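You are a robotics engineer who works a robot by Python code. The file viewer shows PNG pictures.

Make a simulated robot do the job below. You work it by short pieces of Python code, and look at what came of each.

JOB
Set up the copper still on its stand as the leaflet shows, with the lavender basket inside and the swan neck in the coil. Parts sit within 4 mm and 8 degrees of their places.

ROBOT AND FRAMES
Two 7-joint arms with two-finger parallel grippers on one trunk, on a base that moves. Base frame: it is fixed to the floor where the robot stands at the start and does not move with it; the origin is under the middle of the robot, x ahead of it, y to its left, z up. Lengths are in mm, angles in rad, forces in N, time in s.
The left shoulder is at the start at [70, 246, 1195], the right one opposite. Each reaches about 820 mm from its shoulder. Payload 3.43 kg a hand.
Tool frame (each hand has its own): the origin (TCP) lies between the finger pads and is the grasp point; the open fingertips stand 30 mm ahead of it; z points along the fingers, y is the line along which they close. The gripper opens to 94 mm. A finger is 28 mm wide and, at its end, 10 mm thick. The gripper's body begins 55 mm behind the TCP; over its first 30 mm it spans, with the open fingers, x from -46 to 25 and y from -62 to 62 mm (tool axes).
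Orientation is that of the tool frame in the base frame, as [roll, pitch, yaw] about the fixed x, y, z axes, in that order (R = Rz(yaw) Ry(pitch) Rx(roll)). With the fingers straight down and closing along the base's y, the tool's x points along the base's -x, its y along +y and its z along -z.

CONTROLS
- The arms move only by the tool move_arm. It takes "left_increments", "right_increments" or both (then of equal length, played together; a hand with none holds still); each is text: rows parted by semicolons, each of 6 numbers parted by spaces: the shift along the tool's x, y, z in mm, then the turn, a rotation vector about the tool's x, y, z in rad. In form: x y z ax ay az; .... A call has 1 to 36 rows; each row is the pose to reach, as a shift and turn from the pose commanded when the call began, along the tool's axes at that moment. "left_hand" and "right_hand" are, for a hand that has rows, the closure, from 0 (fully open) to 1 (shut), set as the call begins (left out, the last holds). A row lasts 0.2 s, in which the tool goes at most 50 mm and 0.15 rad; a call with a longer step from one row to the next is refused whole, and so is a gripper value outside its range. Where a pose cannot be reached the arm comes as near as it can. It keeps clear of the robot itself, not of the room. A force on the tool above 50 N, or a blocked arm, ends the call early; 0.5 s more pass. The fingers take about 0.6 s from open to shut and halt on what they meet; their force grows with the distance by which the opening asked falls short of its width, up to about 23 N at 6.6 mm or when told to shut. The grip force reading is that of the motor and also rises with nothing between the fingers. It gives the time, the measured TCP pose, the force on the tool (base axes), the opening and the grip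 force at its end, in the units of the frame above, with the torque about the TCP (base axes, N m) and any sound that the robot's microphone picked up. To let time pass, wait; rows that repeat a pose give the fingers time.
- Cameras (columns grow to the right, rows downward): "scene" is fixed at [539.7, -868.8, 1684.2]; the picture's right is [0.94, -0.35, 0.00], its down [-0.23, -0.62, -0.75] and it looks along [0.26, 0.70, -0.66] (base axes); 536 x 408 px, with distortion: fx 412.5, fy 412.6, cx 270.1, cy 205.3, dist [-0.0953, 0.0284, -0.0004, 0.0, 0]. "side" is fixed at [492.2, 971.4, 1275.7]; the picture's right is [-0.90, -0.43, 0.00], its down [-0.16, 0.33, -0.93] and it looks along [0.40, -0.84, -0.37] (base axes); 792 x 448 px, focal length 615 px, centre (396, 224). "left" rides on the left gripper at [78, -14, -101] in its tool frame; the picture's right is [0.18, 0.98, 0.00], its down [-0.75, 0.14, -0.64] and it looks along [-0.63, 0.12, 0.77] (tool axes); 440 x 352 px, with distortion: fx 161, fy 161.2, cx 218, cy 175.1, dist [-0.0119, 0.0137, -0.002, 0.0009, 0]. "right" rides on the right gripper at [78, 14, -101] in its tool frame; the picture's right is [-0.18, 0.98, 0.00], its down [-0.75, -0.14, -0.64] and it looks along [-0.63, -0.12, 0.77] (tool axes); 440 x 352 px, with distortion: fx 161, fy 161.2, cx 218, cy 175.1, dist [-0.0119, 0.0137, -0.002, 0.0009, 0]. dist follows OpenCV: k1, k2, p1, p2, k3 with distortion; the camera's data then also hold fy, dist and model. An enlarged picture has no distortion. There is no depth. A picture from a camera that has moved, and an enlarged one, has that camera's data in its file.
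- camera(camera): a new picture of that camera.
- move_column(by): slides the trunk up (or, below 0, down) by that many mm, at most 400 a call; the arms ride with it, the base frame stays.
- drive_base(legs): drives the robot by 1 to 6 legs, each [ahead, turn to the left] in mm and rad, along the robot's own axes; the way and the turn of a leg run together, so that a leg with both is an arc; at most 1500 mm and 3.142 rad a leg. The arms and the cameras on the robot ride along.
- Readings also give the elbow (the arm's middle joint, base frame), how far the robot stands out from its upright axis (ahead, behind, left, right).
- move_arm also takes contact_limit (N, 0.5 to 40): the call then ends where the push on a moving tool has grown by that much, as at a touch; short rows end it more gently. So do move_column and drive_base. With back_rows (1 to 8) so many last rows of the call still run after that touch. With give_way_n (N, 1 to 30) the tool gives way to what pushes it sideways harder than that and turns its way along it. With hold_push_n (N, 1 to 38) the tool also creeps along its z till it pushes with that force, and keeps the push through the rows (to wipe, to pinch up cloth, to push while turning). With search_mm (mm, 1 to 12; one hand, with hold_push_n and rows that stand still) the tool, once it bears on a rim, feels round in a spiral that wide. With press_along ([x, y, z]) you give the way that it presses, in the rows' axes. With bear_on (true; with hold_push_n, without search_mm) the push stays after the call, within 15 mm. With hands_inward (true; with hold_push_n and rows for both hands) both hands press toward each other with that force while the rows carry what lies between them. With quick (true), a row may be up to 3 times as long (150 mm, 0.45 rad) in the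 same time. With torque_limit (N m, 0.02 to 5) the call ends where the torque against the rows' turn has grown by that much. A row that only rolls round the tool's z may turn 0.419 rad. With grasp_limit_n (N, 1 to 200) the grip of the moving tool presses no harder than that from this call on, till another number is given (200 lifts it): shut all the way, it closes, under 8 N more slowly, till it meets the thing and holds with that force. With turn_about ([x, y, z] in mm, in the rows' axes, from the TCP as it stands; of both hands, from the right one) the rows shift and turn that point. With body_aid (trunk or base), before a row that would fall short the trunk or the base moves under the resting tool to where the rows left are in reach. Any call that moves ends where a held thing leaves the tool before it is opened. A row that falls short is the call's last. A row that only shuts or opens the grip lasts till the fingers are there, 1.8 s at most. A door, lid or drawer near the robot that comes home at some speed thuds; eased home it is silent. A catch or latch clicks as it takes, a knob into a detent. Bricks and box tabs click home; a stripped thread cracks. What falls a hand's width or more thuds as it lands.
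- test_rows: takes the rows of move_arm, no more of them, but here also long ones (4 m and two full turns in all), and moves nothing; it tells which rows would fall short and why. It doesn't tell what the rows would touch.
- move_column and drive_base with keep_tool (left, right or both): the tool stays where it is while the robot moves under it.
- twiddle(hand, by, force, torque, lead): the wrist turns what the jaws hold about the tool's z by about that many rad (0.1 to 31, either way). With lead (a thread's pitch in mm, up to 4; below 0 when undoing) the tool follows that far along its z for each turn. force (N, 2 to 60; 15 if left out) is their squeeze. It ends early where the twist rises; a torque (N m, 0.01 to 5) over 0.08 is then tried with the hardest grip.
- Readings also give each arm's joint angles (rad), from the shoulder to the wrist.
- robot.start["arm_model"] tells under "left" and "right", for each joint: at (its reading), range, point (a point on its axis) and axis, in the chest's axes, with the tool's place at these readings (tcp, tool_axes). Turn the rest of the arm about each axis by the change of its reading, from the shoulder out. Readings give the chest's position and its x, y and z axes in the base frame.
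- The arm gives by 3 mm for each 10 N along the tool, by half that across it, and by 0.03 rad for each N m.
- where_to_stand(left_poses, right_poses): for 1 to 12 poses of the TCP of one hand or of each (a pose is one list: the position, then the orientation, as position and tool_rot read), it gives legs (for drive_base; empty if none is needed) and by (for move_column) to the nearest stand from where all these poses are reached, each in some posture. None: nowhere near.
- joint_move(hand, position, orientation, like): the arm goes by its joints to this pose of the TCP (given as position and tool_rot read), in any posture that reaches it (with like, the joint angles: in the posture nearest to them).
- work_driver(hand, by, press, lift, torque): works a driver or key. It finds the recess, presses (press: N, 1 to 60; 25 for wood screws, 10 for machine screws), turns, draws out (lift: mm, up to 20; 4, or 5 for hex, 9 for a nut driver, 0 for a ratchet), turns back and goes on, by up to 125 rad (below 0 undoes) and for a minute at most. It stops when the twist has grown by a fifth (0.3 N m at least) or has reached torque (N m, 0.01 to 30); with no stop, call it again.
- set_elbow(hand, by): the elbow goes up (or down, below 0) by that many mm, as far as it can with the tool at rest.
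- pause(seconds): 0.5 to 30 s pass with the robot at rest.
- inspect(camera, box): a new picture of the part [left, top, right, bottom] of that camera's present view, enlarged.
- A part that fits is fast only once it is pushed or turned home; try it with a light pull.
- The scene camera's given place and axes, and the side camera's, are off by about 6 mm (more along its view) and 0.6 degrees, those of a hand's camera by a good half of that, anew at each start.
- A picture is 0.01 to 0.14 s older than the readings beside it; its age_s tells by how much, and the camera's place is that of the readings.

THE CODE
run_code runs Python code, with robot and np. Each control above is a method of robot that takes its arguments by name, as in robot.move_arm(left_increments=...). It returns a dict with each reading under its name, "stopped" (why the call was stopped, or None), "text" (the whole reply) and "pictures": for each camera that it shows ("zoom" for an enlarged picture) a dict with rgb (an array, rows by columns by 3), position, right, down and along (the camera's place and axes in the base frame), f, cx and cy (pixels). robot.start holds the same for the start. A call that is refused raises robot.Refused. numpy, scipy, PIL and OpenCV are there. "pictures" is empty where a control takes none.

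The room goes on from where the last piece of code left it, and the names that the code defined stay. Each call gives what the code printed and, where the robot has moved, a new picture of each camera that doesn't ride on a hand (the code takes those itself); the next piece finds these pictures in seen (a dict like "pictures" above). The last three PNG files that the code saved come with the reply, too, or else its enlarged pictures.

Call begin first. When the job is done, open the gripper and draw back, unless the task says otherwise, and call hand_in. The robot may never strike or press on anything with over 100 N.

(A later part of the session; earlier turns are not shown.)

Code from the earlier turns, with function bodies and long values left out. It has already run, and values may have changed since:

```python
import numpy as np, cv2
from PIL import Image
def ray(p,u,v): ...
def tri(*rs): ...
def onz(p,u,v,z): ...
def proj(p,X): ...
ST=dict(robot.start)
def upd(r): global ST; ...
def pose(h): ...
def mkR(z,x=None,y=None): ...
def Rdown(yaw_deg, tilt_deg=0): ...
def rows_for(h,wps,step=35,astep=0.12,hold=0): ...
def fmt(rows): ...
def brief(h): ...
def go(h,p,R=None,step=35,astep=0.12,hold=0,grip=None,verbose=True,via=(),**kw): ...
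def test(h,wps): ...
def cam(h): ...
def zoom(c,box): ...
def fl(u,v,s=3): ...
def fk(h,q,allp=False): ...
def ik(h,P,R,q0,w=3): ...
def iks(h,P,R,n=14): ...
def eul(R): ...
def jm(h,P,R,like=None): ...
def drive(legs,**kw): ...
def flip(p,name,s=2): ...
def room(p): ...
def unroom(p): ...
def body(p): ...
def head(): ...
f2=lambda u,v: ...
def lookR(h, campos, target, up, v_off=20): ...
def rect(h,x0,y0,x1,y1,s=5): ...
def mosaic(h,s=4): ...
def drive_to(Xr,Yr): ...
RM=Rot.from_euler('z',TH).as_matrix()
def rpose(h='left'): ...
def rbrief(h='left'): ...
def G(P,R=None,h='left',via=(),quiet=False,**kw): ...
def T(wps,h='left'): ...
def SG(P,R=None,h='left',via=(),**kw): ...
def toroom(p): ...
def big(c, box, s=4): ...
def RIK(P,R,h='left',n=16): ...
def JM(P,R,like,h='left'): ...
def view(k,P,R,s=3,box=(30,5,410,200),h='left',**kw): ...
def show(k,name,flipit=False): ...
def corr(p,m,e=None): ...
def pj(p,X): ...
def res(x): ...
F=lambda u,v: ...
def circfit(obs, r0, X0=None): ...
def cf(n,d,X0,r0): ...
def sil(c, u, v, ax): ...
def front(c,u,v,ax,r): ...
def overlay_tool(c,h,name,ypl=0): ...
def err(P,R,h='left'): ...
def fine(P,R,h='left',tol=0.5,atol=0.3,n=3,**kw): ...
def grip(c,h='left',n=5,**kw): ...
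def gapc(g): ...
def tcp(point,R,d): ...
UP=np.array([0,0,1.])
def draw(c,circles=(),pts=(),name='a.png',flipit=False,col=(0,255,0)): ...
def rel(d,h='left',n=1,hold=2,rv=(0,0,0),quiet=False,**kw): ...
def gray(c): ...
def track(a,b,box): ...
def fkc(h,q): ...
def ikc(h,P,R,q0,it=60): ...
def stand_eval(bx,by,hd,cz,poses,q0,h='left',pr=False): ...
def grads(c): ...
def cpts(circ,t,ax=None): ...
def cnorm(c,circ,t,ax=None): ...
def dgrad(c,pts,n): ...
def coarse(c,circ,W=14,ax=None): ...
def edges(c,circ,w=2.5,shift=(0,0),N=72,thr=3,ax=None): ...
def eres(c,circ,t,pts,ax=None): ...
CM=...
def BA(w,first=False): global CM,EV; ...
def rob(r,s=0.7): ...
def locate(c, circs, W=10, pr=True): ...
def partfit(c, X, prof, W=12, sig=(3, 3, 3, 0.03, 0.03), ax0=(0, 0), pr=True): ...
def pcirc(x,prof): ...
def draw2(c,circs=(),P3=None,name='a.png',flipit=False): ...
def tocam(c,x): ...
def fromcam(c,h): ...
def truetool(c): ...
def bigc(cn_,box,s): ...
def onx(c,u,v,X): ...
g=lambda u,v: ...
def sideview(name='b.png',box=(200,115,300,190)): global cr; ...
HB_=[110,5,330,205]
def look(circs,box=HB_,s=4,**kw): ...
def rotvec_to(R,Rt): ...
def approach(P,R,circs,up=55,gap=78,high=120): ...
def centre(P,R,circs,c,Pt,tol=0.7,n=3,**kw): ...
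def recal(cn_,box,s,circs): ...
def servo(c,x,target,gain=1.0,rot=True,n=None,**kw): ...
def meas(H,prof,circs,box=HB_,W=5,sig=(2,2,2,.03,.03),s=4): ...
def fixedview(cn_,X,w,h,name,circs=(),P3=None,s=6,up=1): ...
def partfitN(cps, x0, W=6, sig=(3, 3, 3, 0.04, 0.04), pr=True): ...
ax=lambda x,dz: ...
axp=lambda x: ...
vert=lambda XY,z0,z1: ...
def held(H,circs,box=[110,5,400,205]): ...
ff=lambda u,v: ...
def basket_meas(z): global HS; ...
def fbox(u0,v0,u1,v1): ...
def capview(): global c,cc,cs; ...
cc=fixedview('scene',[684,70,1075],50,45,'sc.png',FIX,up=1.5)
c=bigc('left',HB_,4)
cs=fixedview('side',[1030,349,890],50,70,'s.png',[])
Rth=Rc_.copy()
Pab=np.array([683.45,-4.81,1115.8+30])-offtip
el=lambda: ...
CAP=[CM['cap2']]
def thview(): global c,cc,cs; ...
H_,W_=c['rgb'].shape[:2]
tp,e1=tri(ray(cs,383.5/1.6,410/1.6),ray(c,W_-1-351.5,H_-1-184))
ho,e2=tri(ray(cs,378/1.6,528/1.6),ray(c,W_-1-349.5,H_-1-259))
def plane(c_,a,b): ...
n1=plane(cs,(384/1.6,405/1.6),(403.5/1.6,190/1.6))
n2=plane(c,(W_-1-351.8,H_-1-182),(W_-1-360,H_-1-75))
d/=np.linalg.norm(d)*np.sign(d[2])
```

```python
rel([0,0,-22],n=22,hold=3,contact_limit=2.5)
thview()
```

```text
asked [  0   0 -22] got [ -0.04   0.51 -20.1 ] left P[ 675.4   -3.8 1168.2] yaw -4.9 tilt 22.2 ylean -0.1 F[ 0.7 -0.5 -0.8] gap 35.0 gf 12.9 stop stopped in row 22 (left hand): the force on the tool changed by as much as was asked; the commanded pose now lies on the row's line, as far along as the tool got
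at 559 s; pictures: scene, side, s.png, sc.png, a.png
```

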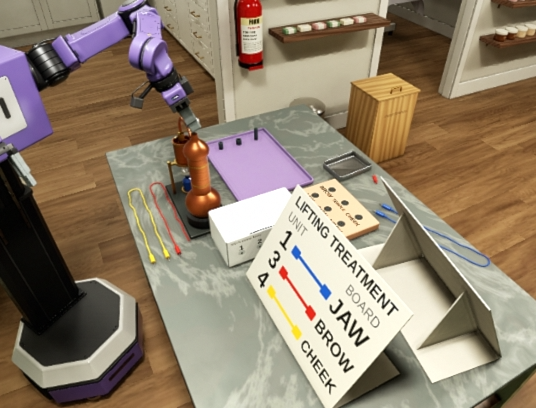

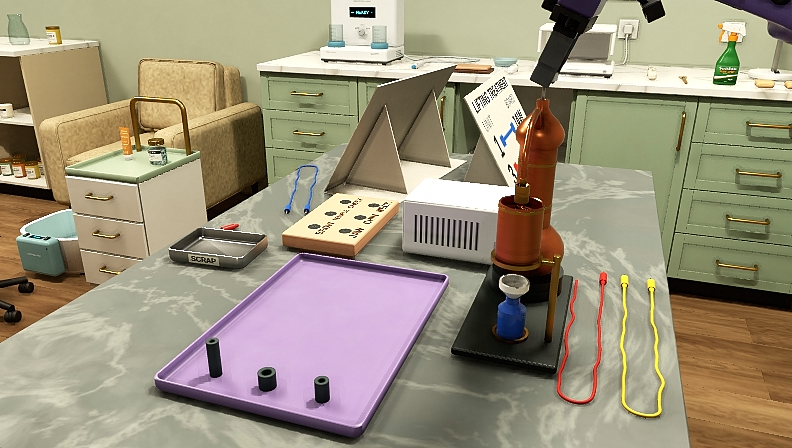

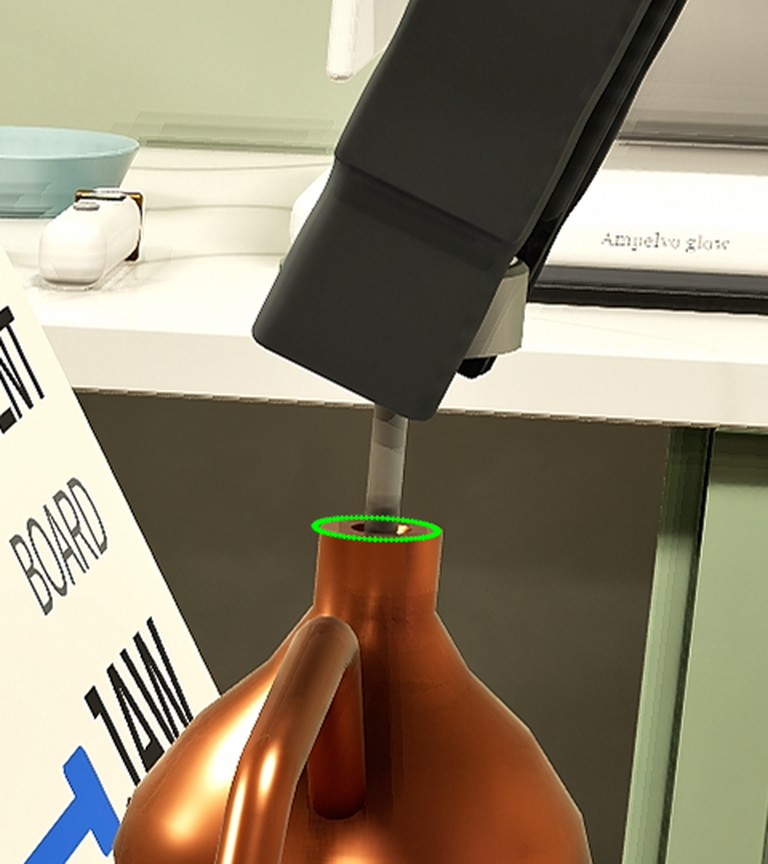

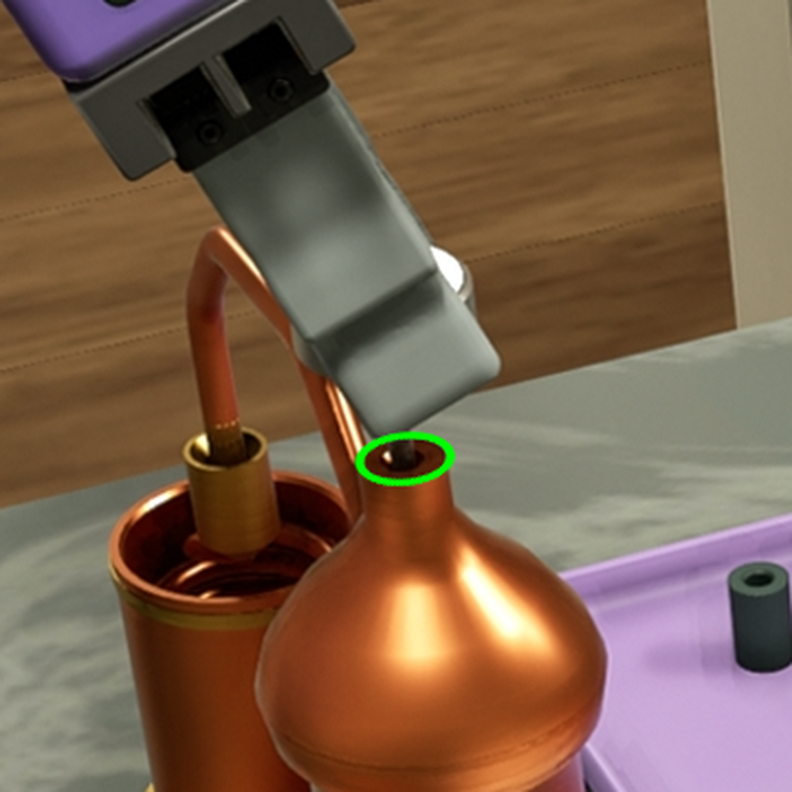

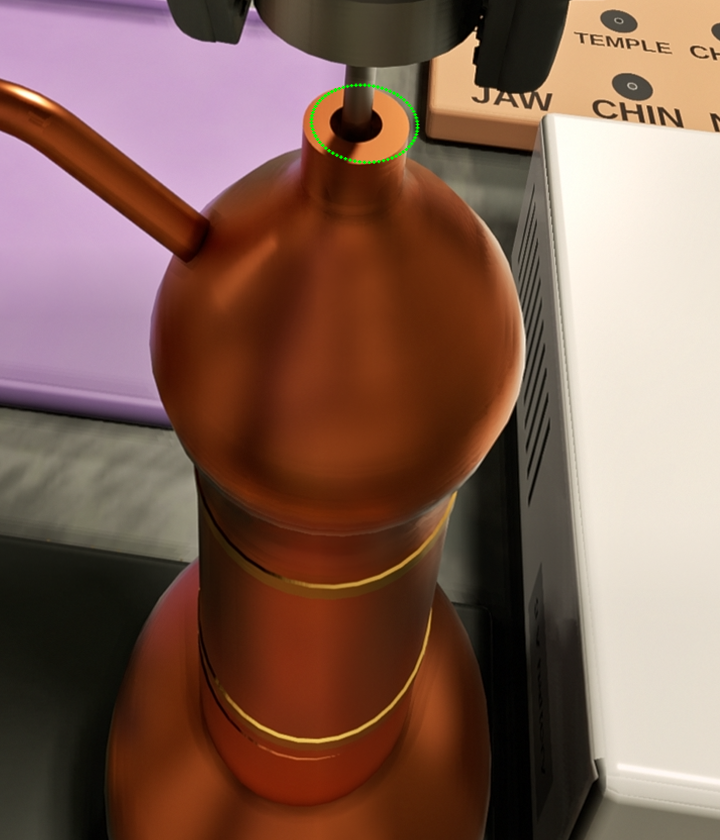

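```python
P,R=rpose()
ds=[np.array([0.4,0,0])*min(1,i/3)+np.array([0,0,-1.0*i]) for i in range(1,21)]
rows=[np.r_[R.T@d,0,0,0] for d in ds];rows+=[rows[-1]]*3
r=upd(robot.move_arm(left_increments=fmt(rows),contact_limit=3.5));print(rbrief())
r=upd(robot.pause(seconds=0.6));print(rbrief())
thview()
c=bigc('left',HB_,4);draw2(c,CAP,name='a.png',flipit=True)
```

```text
left P[ 676.    -4.1 1162.3] yaw -5.0 tilt 22.3 ylean -0.1 F[-0.6 -0.8 -0.9] gap 35.0 gf 13.0 stop stopped in row 10 (left hand): the force on the tool changed by as much as was asked; the commanded pose now lies on the row's line, as far along as the tool got
left P[ 676.1   -4.1 1162.3] yaw -4.9 tilt 22.2 ylean -0.1 F[ 0.9 -0.6 -0.6] gap 35.0 gf 12.8 stop None
at 562 s; pictures: scene, side, s.png, sc.png, a.png
```

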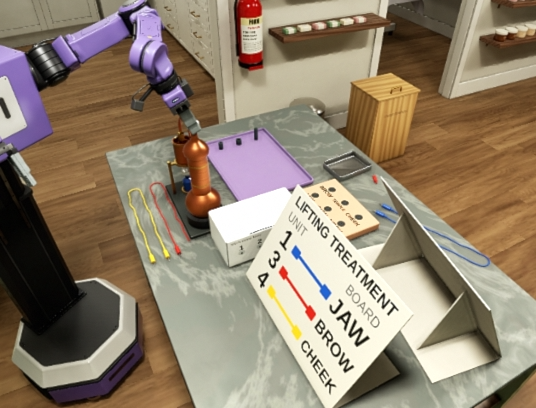

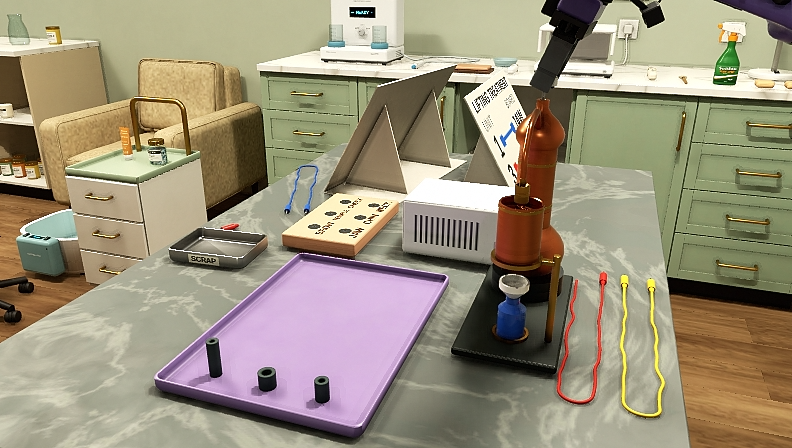

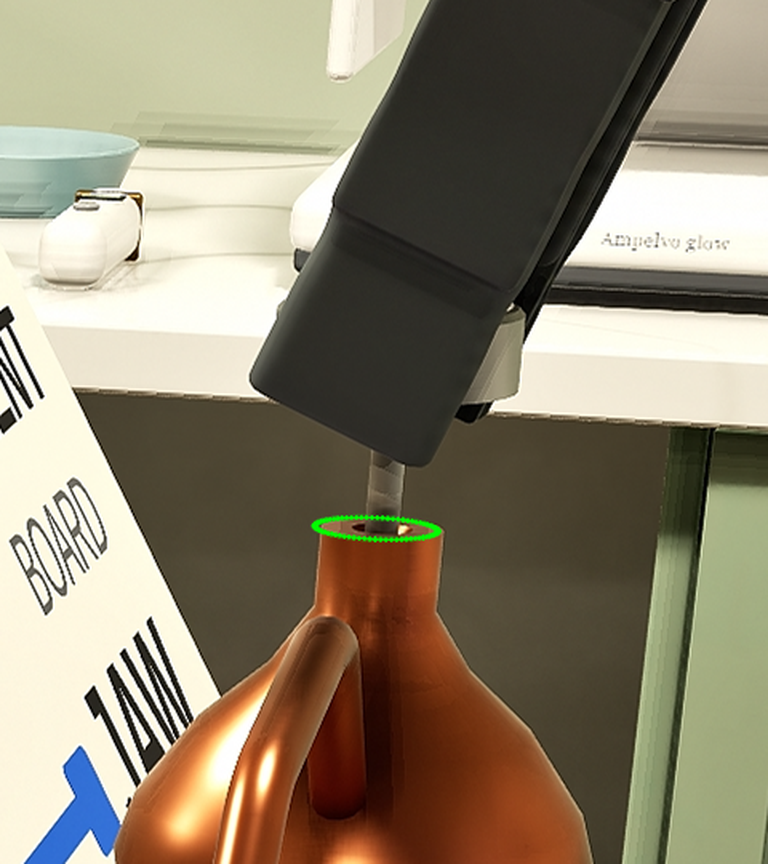

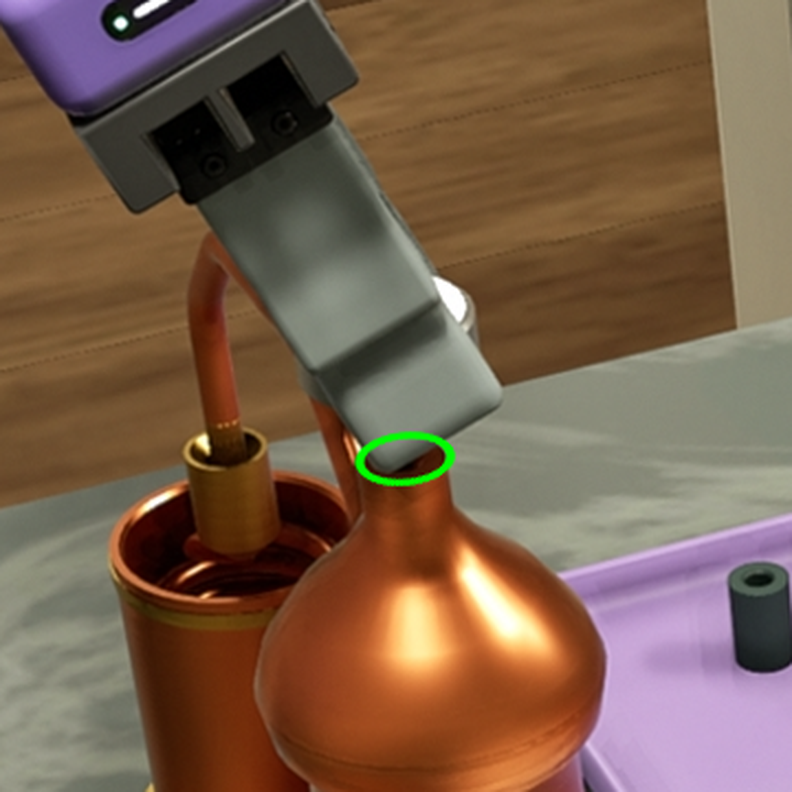

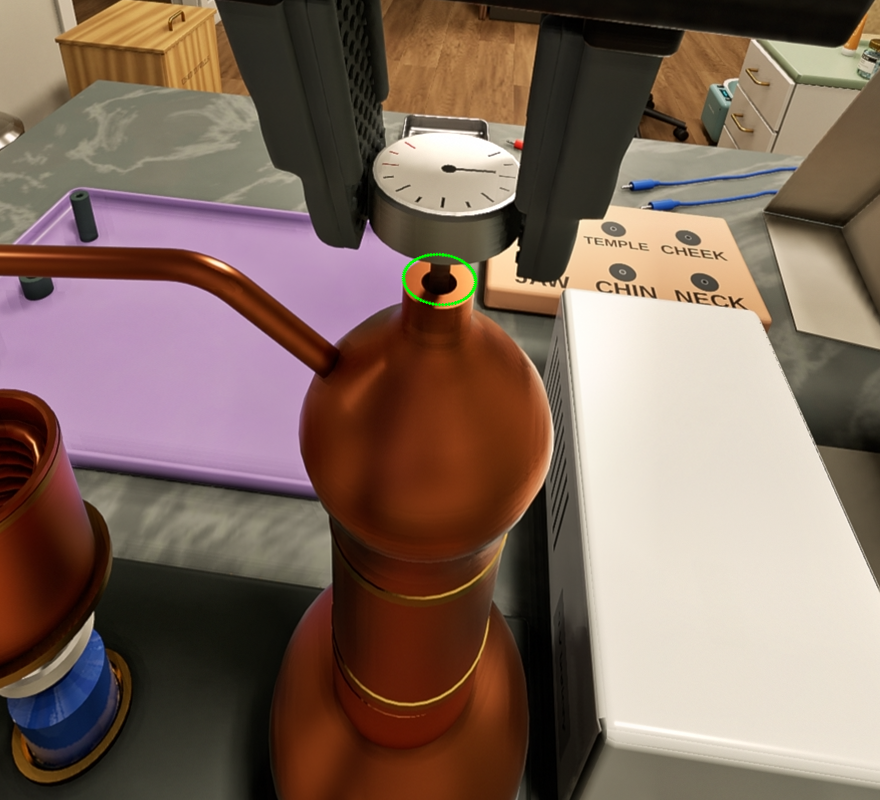

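```python
def mf(s=2):
    r=upd(robot.pause(seconds=s));F=RM.T@np.array(ST['left_mean force']) if 'left_mean force' in r else RM.T@np.array(ST['left_ft_force'])
    print('meanF',F.round(2),'torque',(RM.T@np.array(ST['left_wrist_torque'])).round(3));return F
mf()
print(ST['text'][:900])
def capx():
    cs=fixedview('side',[683.5,-5,1130],40,45,'s.png',CAP,up=1.6)
    cc=fixedview('scene',[683.5,-5,1130],30,30,'sc.png',CAP,up=2.2)
    return cs,cc
rel([0.7,-0.2,0],n=2,hold=3)
mf()
cs,cc=capx()
```

```text
meanF [-0.03 -0.16 -1.29] torque [-0.029  0.014  0.01 ]
t: 564.1
left_position: [671.3, 80.7, 1162.3]
left_tool_rot: [-3.14, 0.388, -3.101]
left_ft_force: [-0.5, -0.9, -1.4]
left_mean force: [-0.01, -0.16, -1.29]
left_wrist_torque: [-0.03, 0.01, 0.01]
left_finger_gap: 35.0
left_grasp_force: 12.7
left_joint angles: [2.21, 1.044, 1.082, 1.902, -1.0, -1.96, 2.365]
left_elbow: [607.6, 414.8, 1337.3]
right_position: [254.1, -109.2, 1196.1]
right_tool_rot: [-3.141, 0.434, 2.267]
right_ft_force: [1.1, -1.0, 0.5]
right_mean force: [-0.11, 0.2, -0.1]
right_wrist_torque: [0.01, 0.0, 0.0]
right_finger_gap: 93.7
right_grasp_force: 0.0
right_joint angles: [2.173, 0.862, 1.412, 2.306, 1.089, 1.759, -2.283]
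right_elbow: [-104.2, -186.1, 1364.1]
trunk travel left (down, up): [-828.0, 12.0]
robot x, y, heading: [94.0, 285.7, -0.913]
stands out: [554.0, 272.0, 559.0, 514.0]
chest position: [97.4, 284.0, 1248.7]
chest axes: [[0.6147, -0.7887, -0.0003], [0.7887,
asked [ 0.7 -0.2  0. ] got [ 0.72 -0.7  -0.8 ] left P[ 676.8   -4.8 1161.5] yaw -4.9 tilt 22.2 ylean 0.0 F[ 0.2 -0.5 -3.3] gap 35.0 gf 12.7 stop None
meanF [ 0.06 -0.06 -2.18] torque [0.034 0.026 0.01 ]
at 567 s; pictures: scene, side, s.png, sc.png
```

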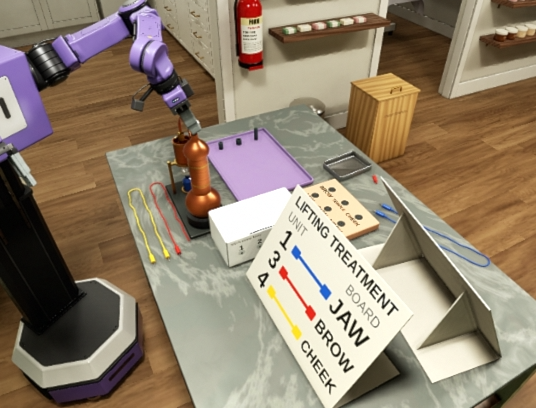

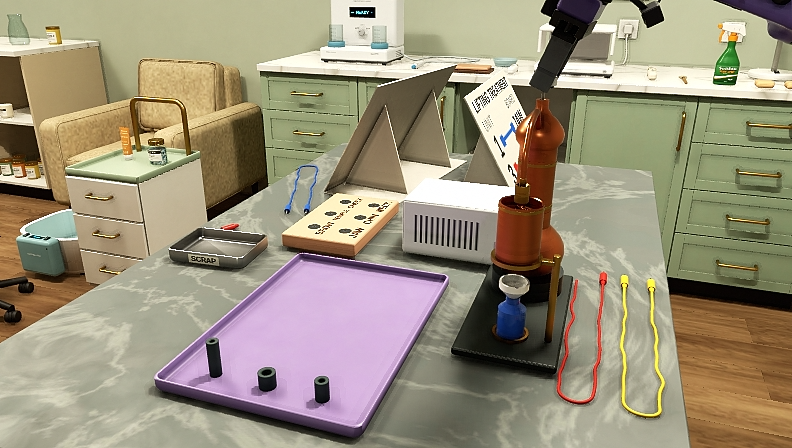

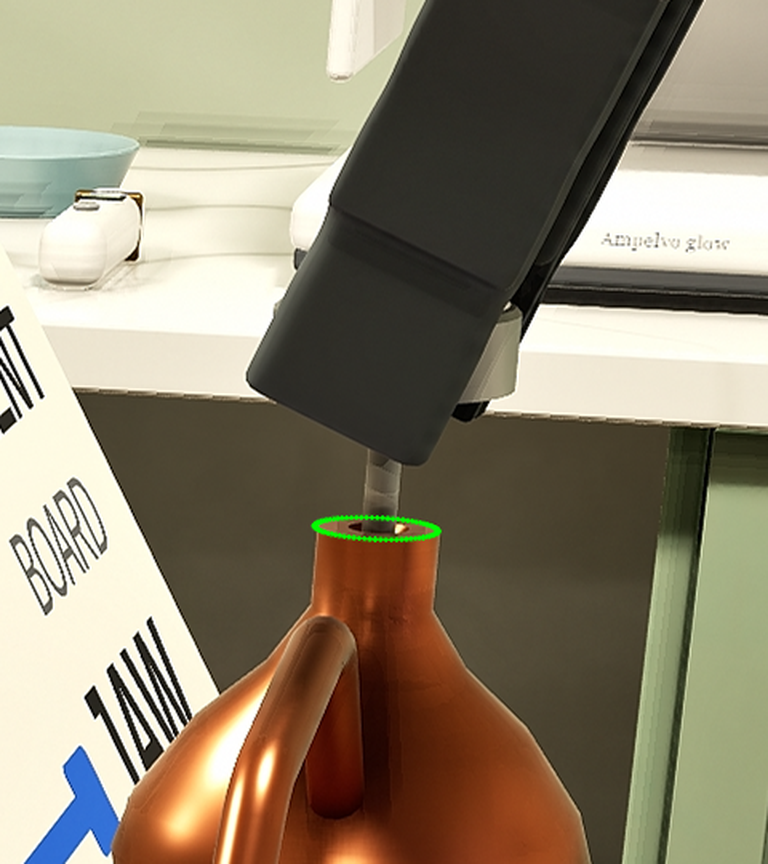

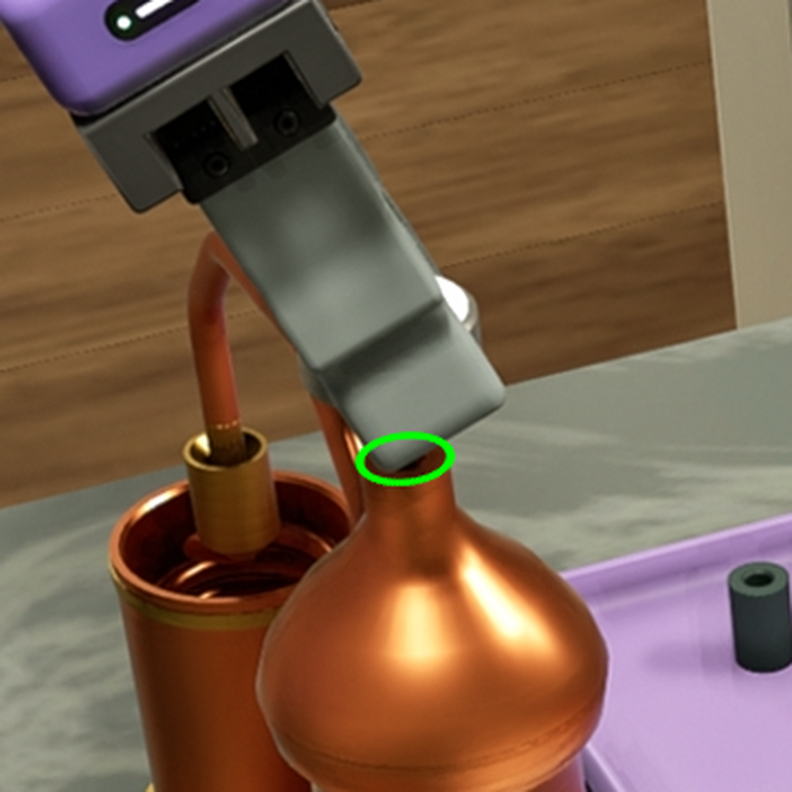

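```python
rel([0,0,-6],n=8,hold=2,contact_limit=10)
mf(1)
cs,cc=capx()
```

```text
asked [ 0  0 -6] got [-1.34  1.38 -0.5 ] left P[ 675.5   -3.4 1161. ] yaw -5.0 tilt 22.6 ylean -0.2 F[-0.3 -1.2  5.8] gap 35.0 gf 12.7 stop None
meanF [-0.25 -0.54  5.76] torque [-0.051 -0.004 -0.02 ]
at 571 s; pictures: scene, side, s.png, sc.png
```

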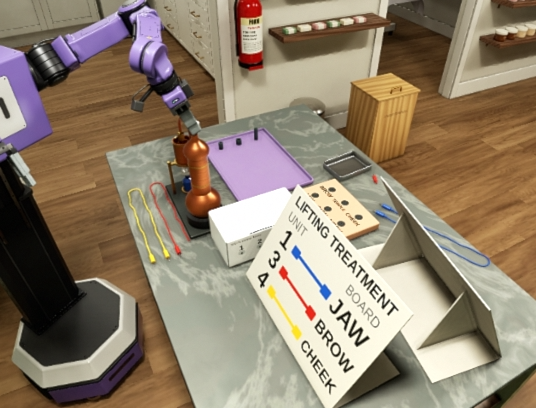

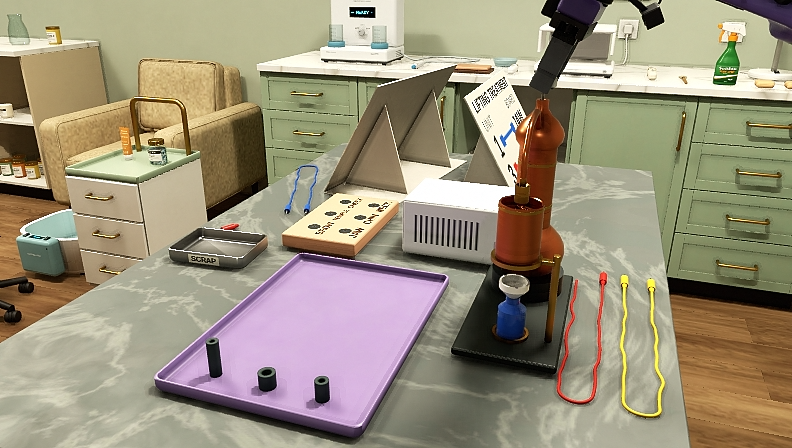

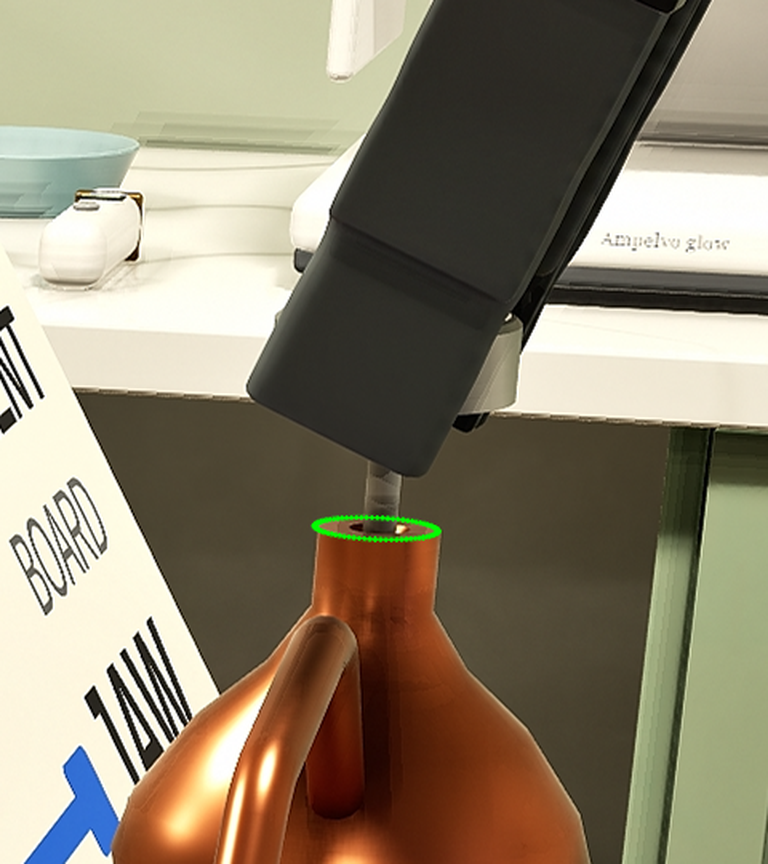

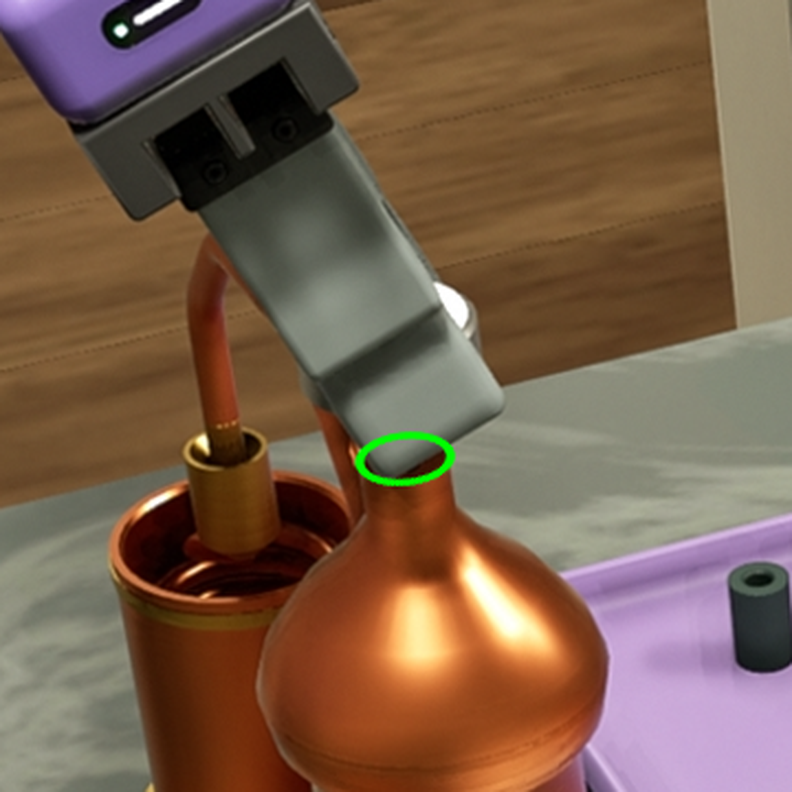

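```python
rel([0,0,2.5],n=4,hold=2)
mf(1)
grip(1.0,n=6,grasp_limit_n=2)
mf(1.5);print(rbrief())
cs,cc=capx()
c=bigc('left',HB_,4);draw2(c,CAP,name='a.png',flipit=True)
```

```text
asked [0.  0.  2.5] got [-0.12 -0.19  0.  ] left P[ 675.6   -3.5 1161. ] yaw -5.0 tilt 22.5 ylean -0.1 F[ 0.1 -0.   1.9] gap 35.0 gf 12.7 stop None
meanF [0.61 0.15 2.67] torque [ 0.002 -0.061  0.04 ]
left P[ 675.4   -3.5 1160.9] yaw -5.0 tilt 22.5 ylean -0.1 F[0.8 0.9 2.3] gap 35.2 gf 3.3 stop None
meanF [ 0.63 -0.05  2.69] torque [-0.011 -0.009 -0.02 ]
left P[ 675.4   -3.5 1160.9] yaw -5.0 tilt 22.5 ylean -0.1 F[ 0.9 -0.5  2.7] gap 35.2 gf 2.8 stop None
at 576 s; pictures: scene, side, s.png, sc.png, a.png
```

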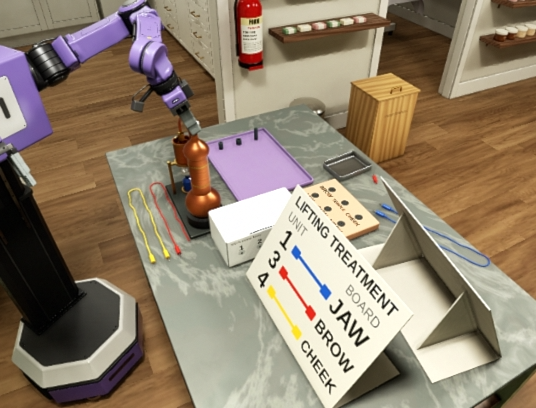

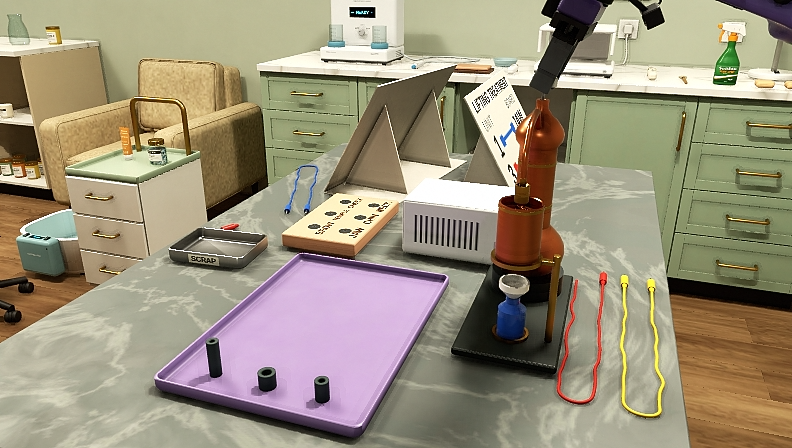

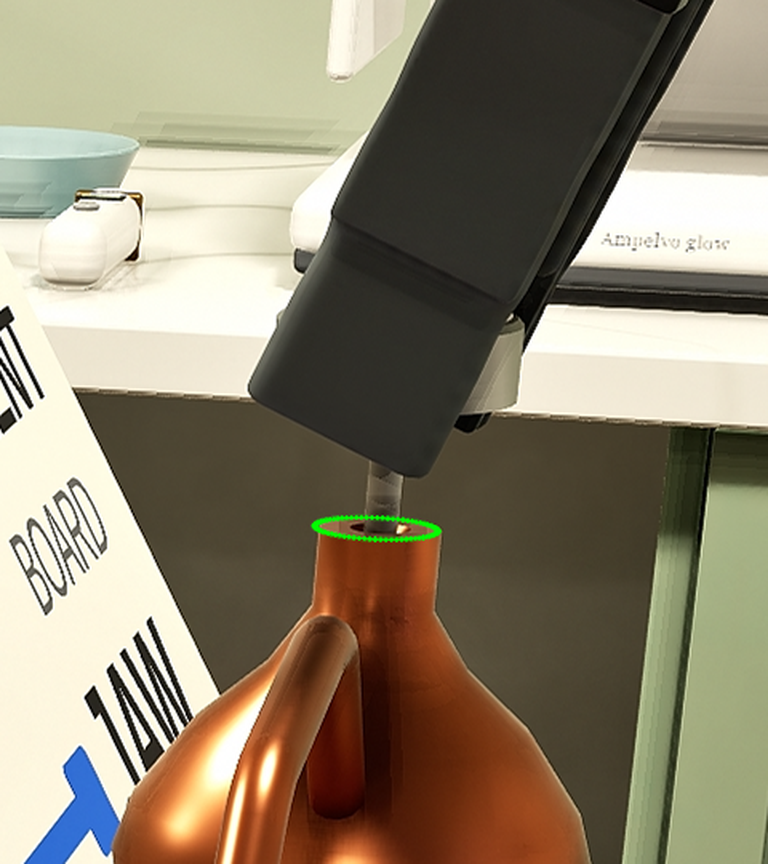

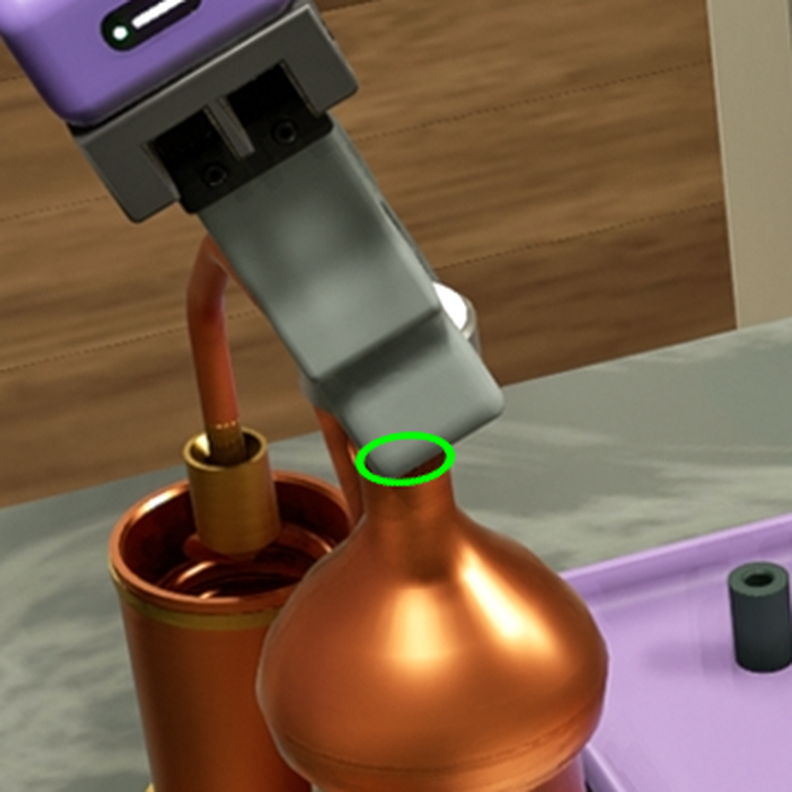

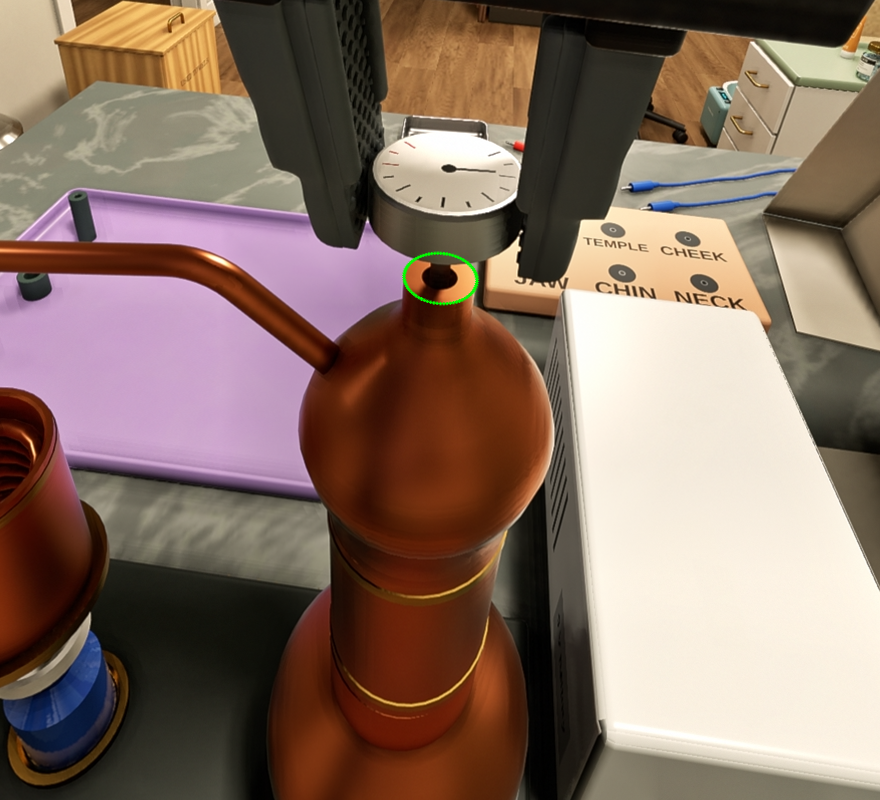

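```python
rel([0,0,1.8],n=3,hold=2)
mf(1)
grip(gapc(42),n=6)
mf(1.5);print(rbrief())
cs,cc=capx()
c=bigc('left',HB_,4);draw2(c,CAP,name='a.png',flipit=True)
```

```text
asked [0.  0.  1.8] got [ 0.6  -0.08  0.1 ] left P[ 676.    -3.6 1161. ] yaw -4.9 tilt 22.3 ylean 0.0 F[-0.1  1.3 -2.1] gap 35.2 gf 4.1 stop None
meanF [-0.11  0.2  -2.11] torque [ 0.036  0.046 -0.03 ]
left P[ 676.7   -4.1 1161.5] yaw -4.9 tilt 22.3 ylean 0.0 F[-0.3 -0.3 -0.2] gap 42.4 gf 0.1 stop None
meanF [-0.1   0.2  -0.32] torque [0.   0.   0.03]
left P[ 676.7   -4.2 1161.5] yaw -4.9 tilt 22.3 ylean 0.0 F[-0.6 -0.6 -0.3] gap 42.4 gf 0.1 stop None
at 581 s; pictures: scene, side, s.png, sc.png, a.png
```

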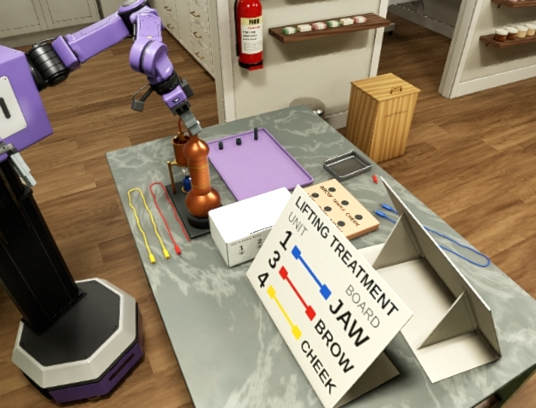

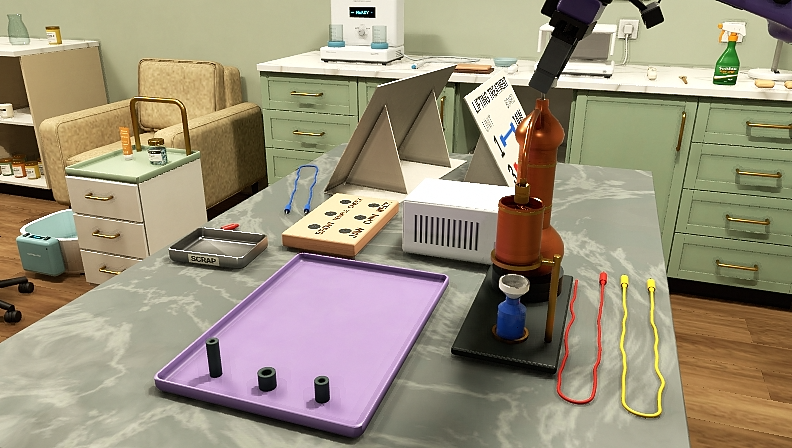

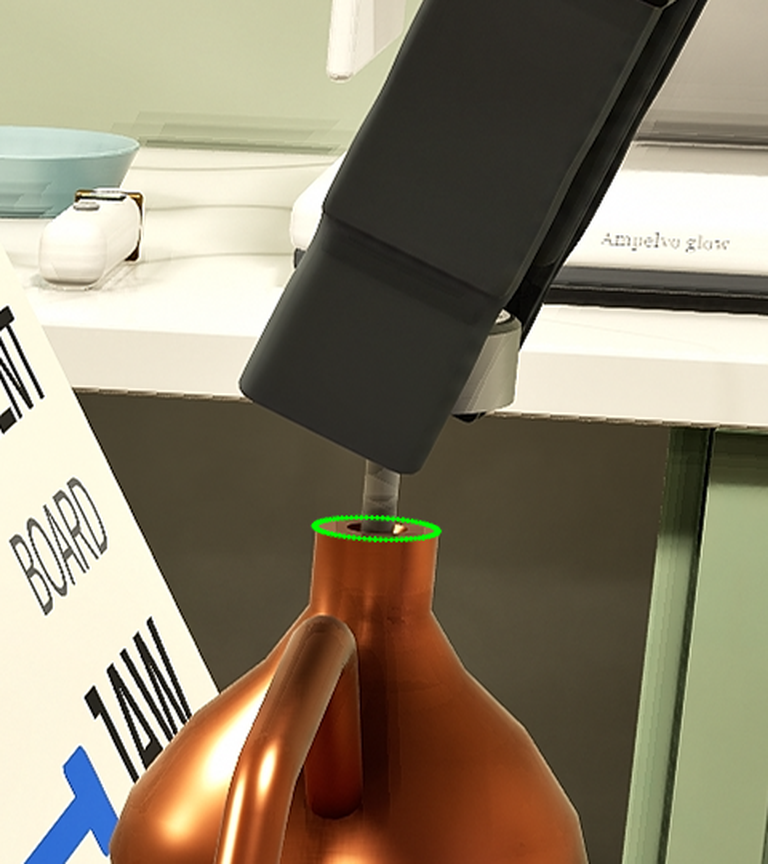

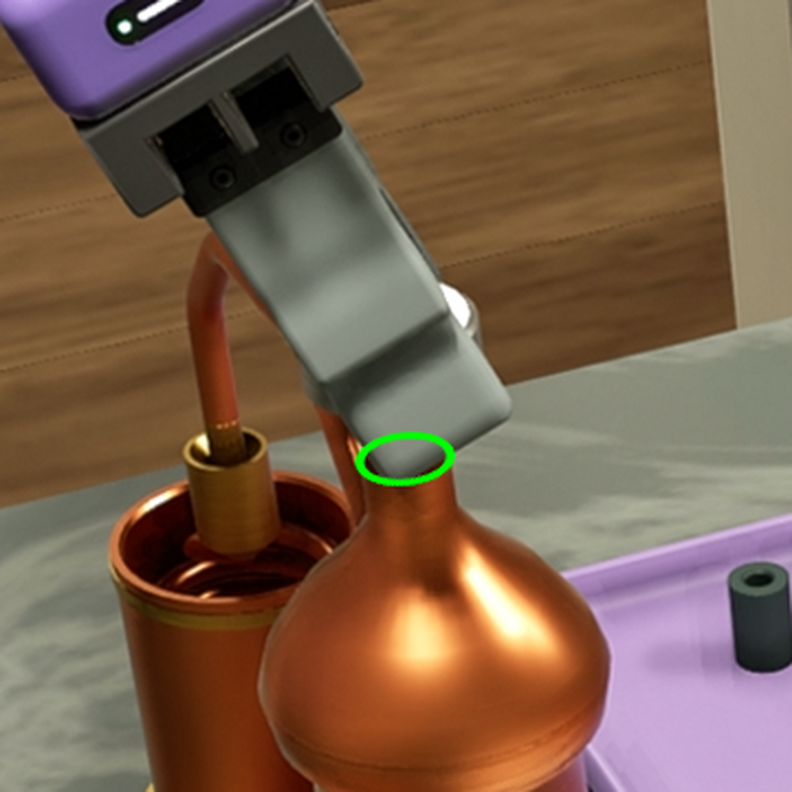

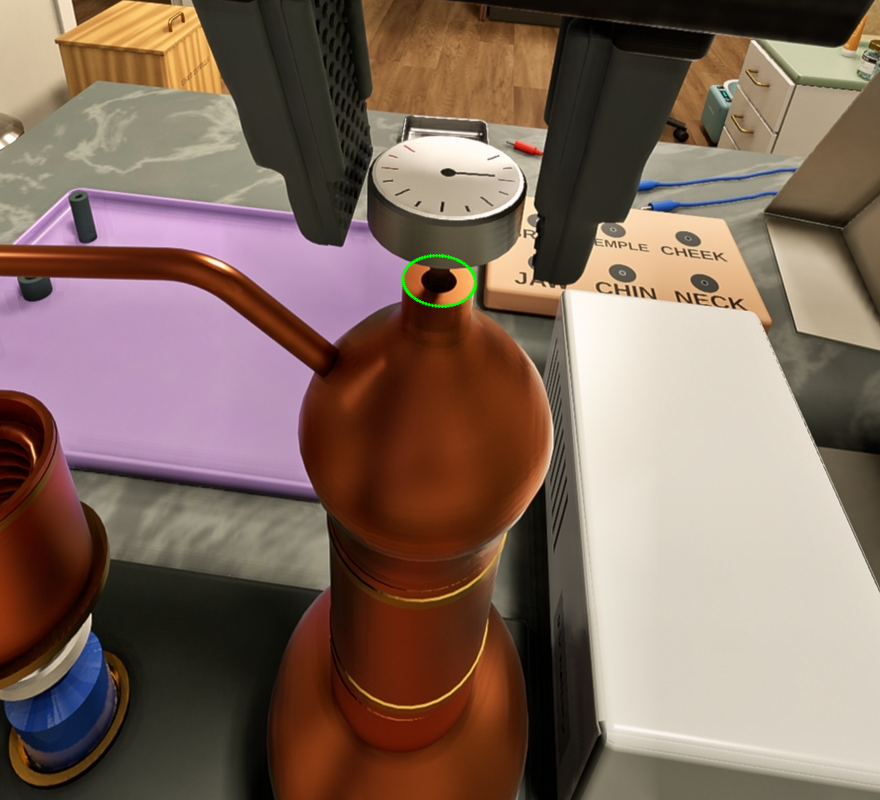

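```python
im=Image.open('leaf2.png').crop((230,990,500,1240)).resize((1080,1000),Image.LANCZOS);im.save('l_a.png')
im=Image.open('leaf1.png').crop((620,980,900,1200)).resize((1120,880),Image.LANCZOS);im.save('l_b.png')
im=Image.open('leaf1.png').crop((990,895,1220,1110)).resize((1150,1075),Image.LANCZOS);im.save('l_c.png')
```

```text
at 581 s; pictures: l_a.png, l_b.png, l_c.png
```

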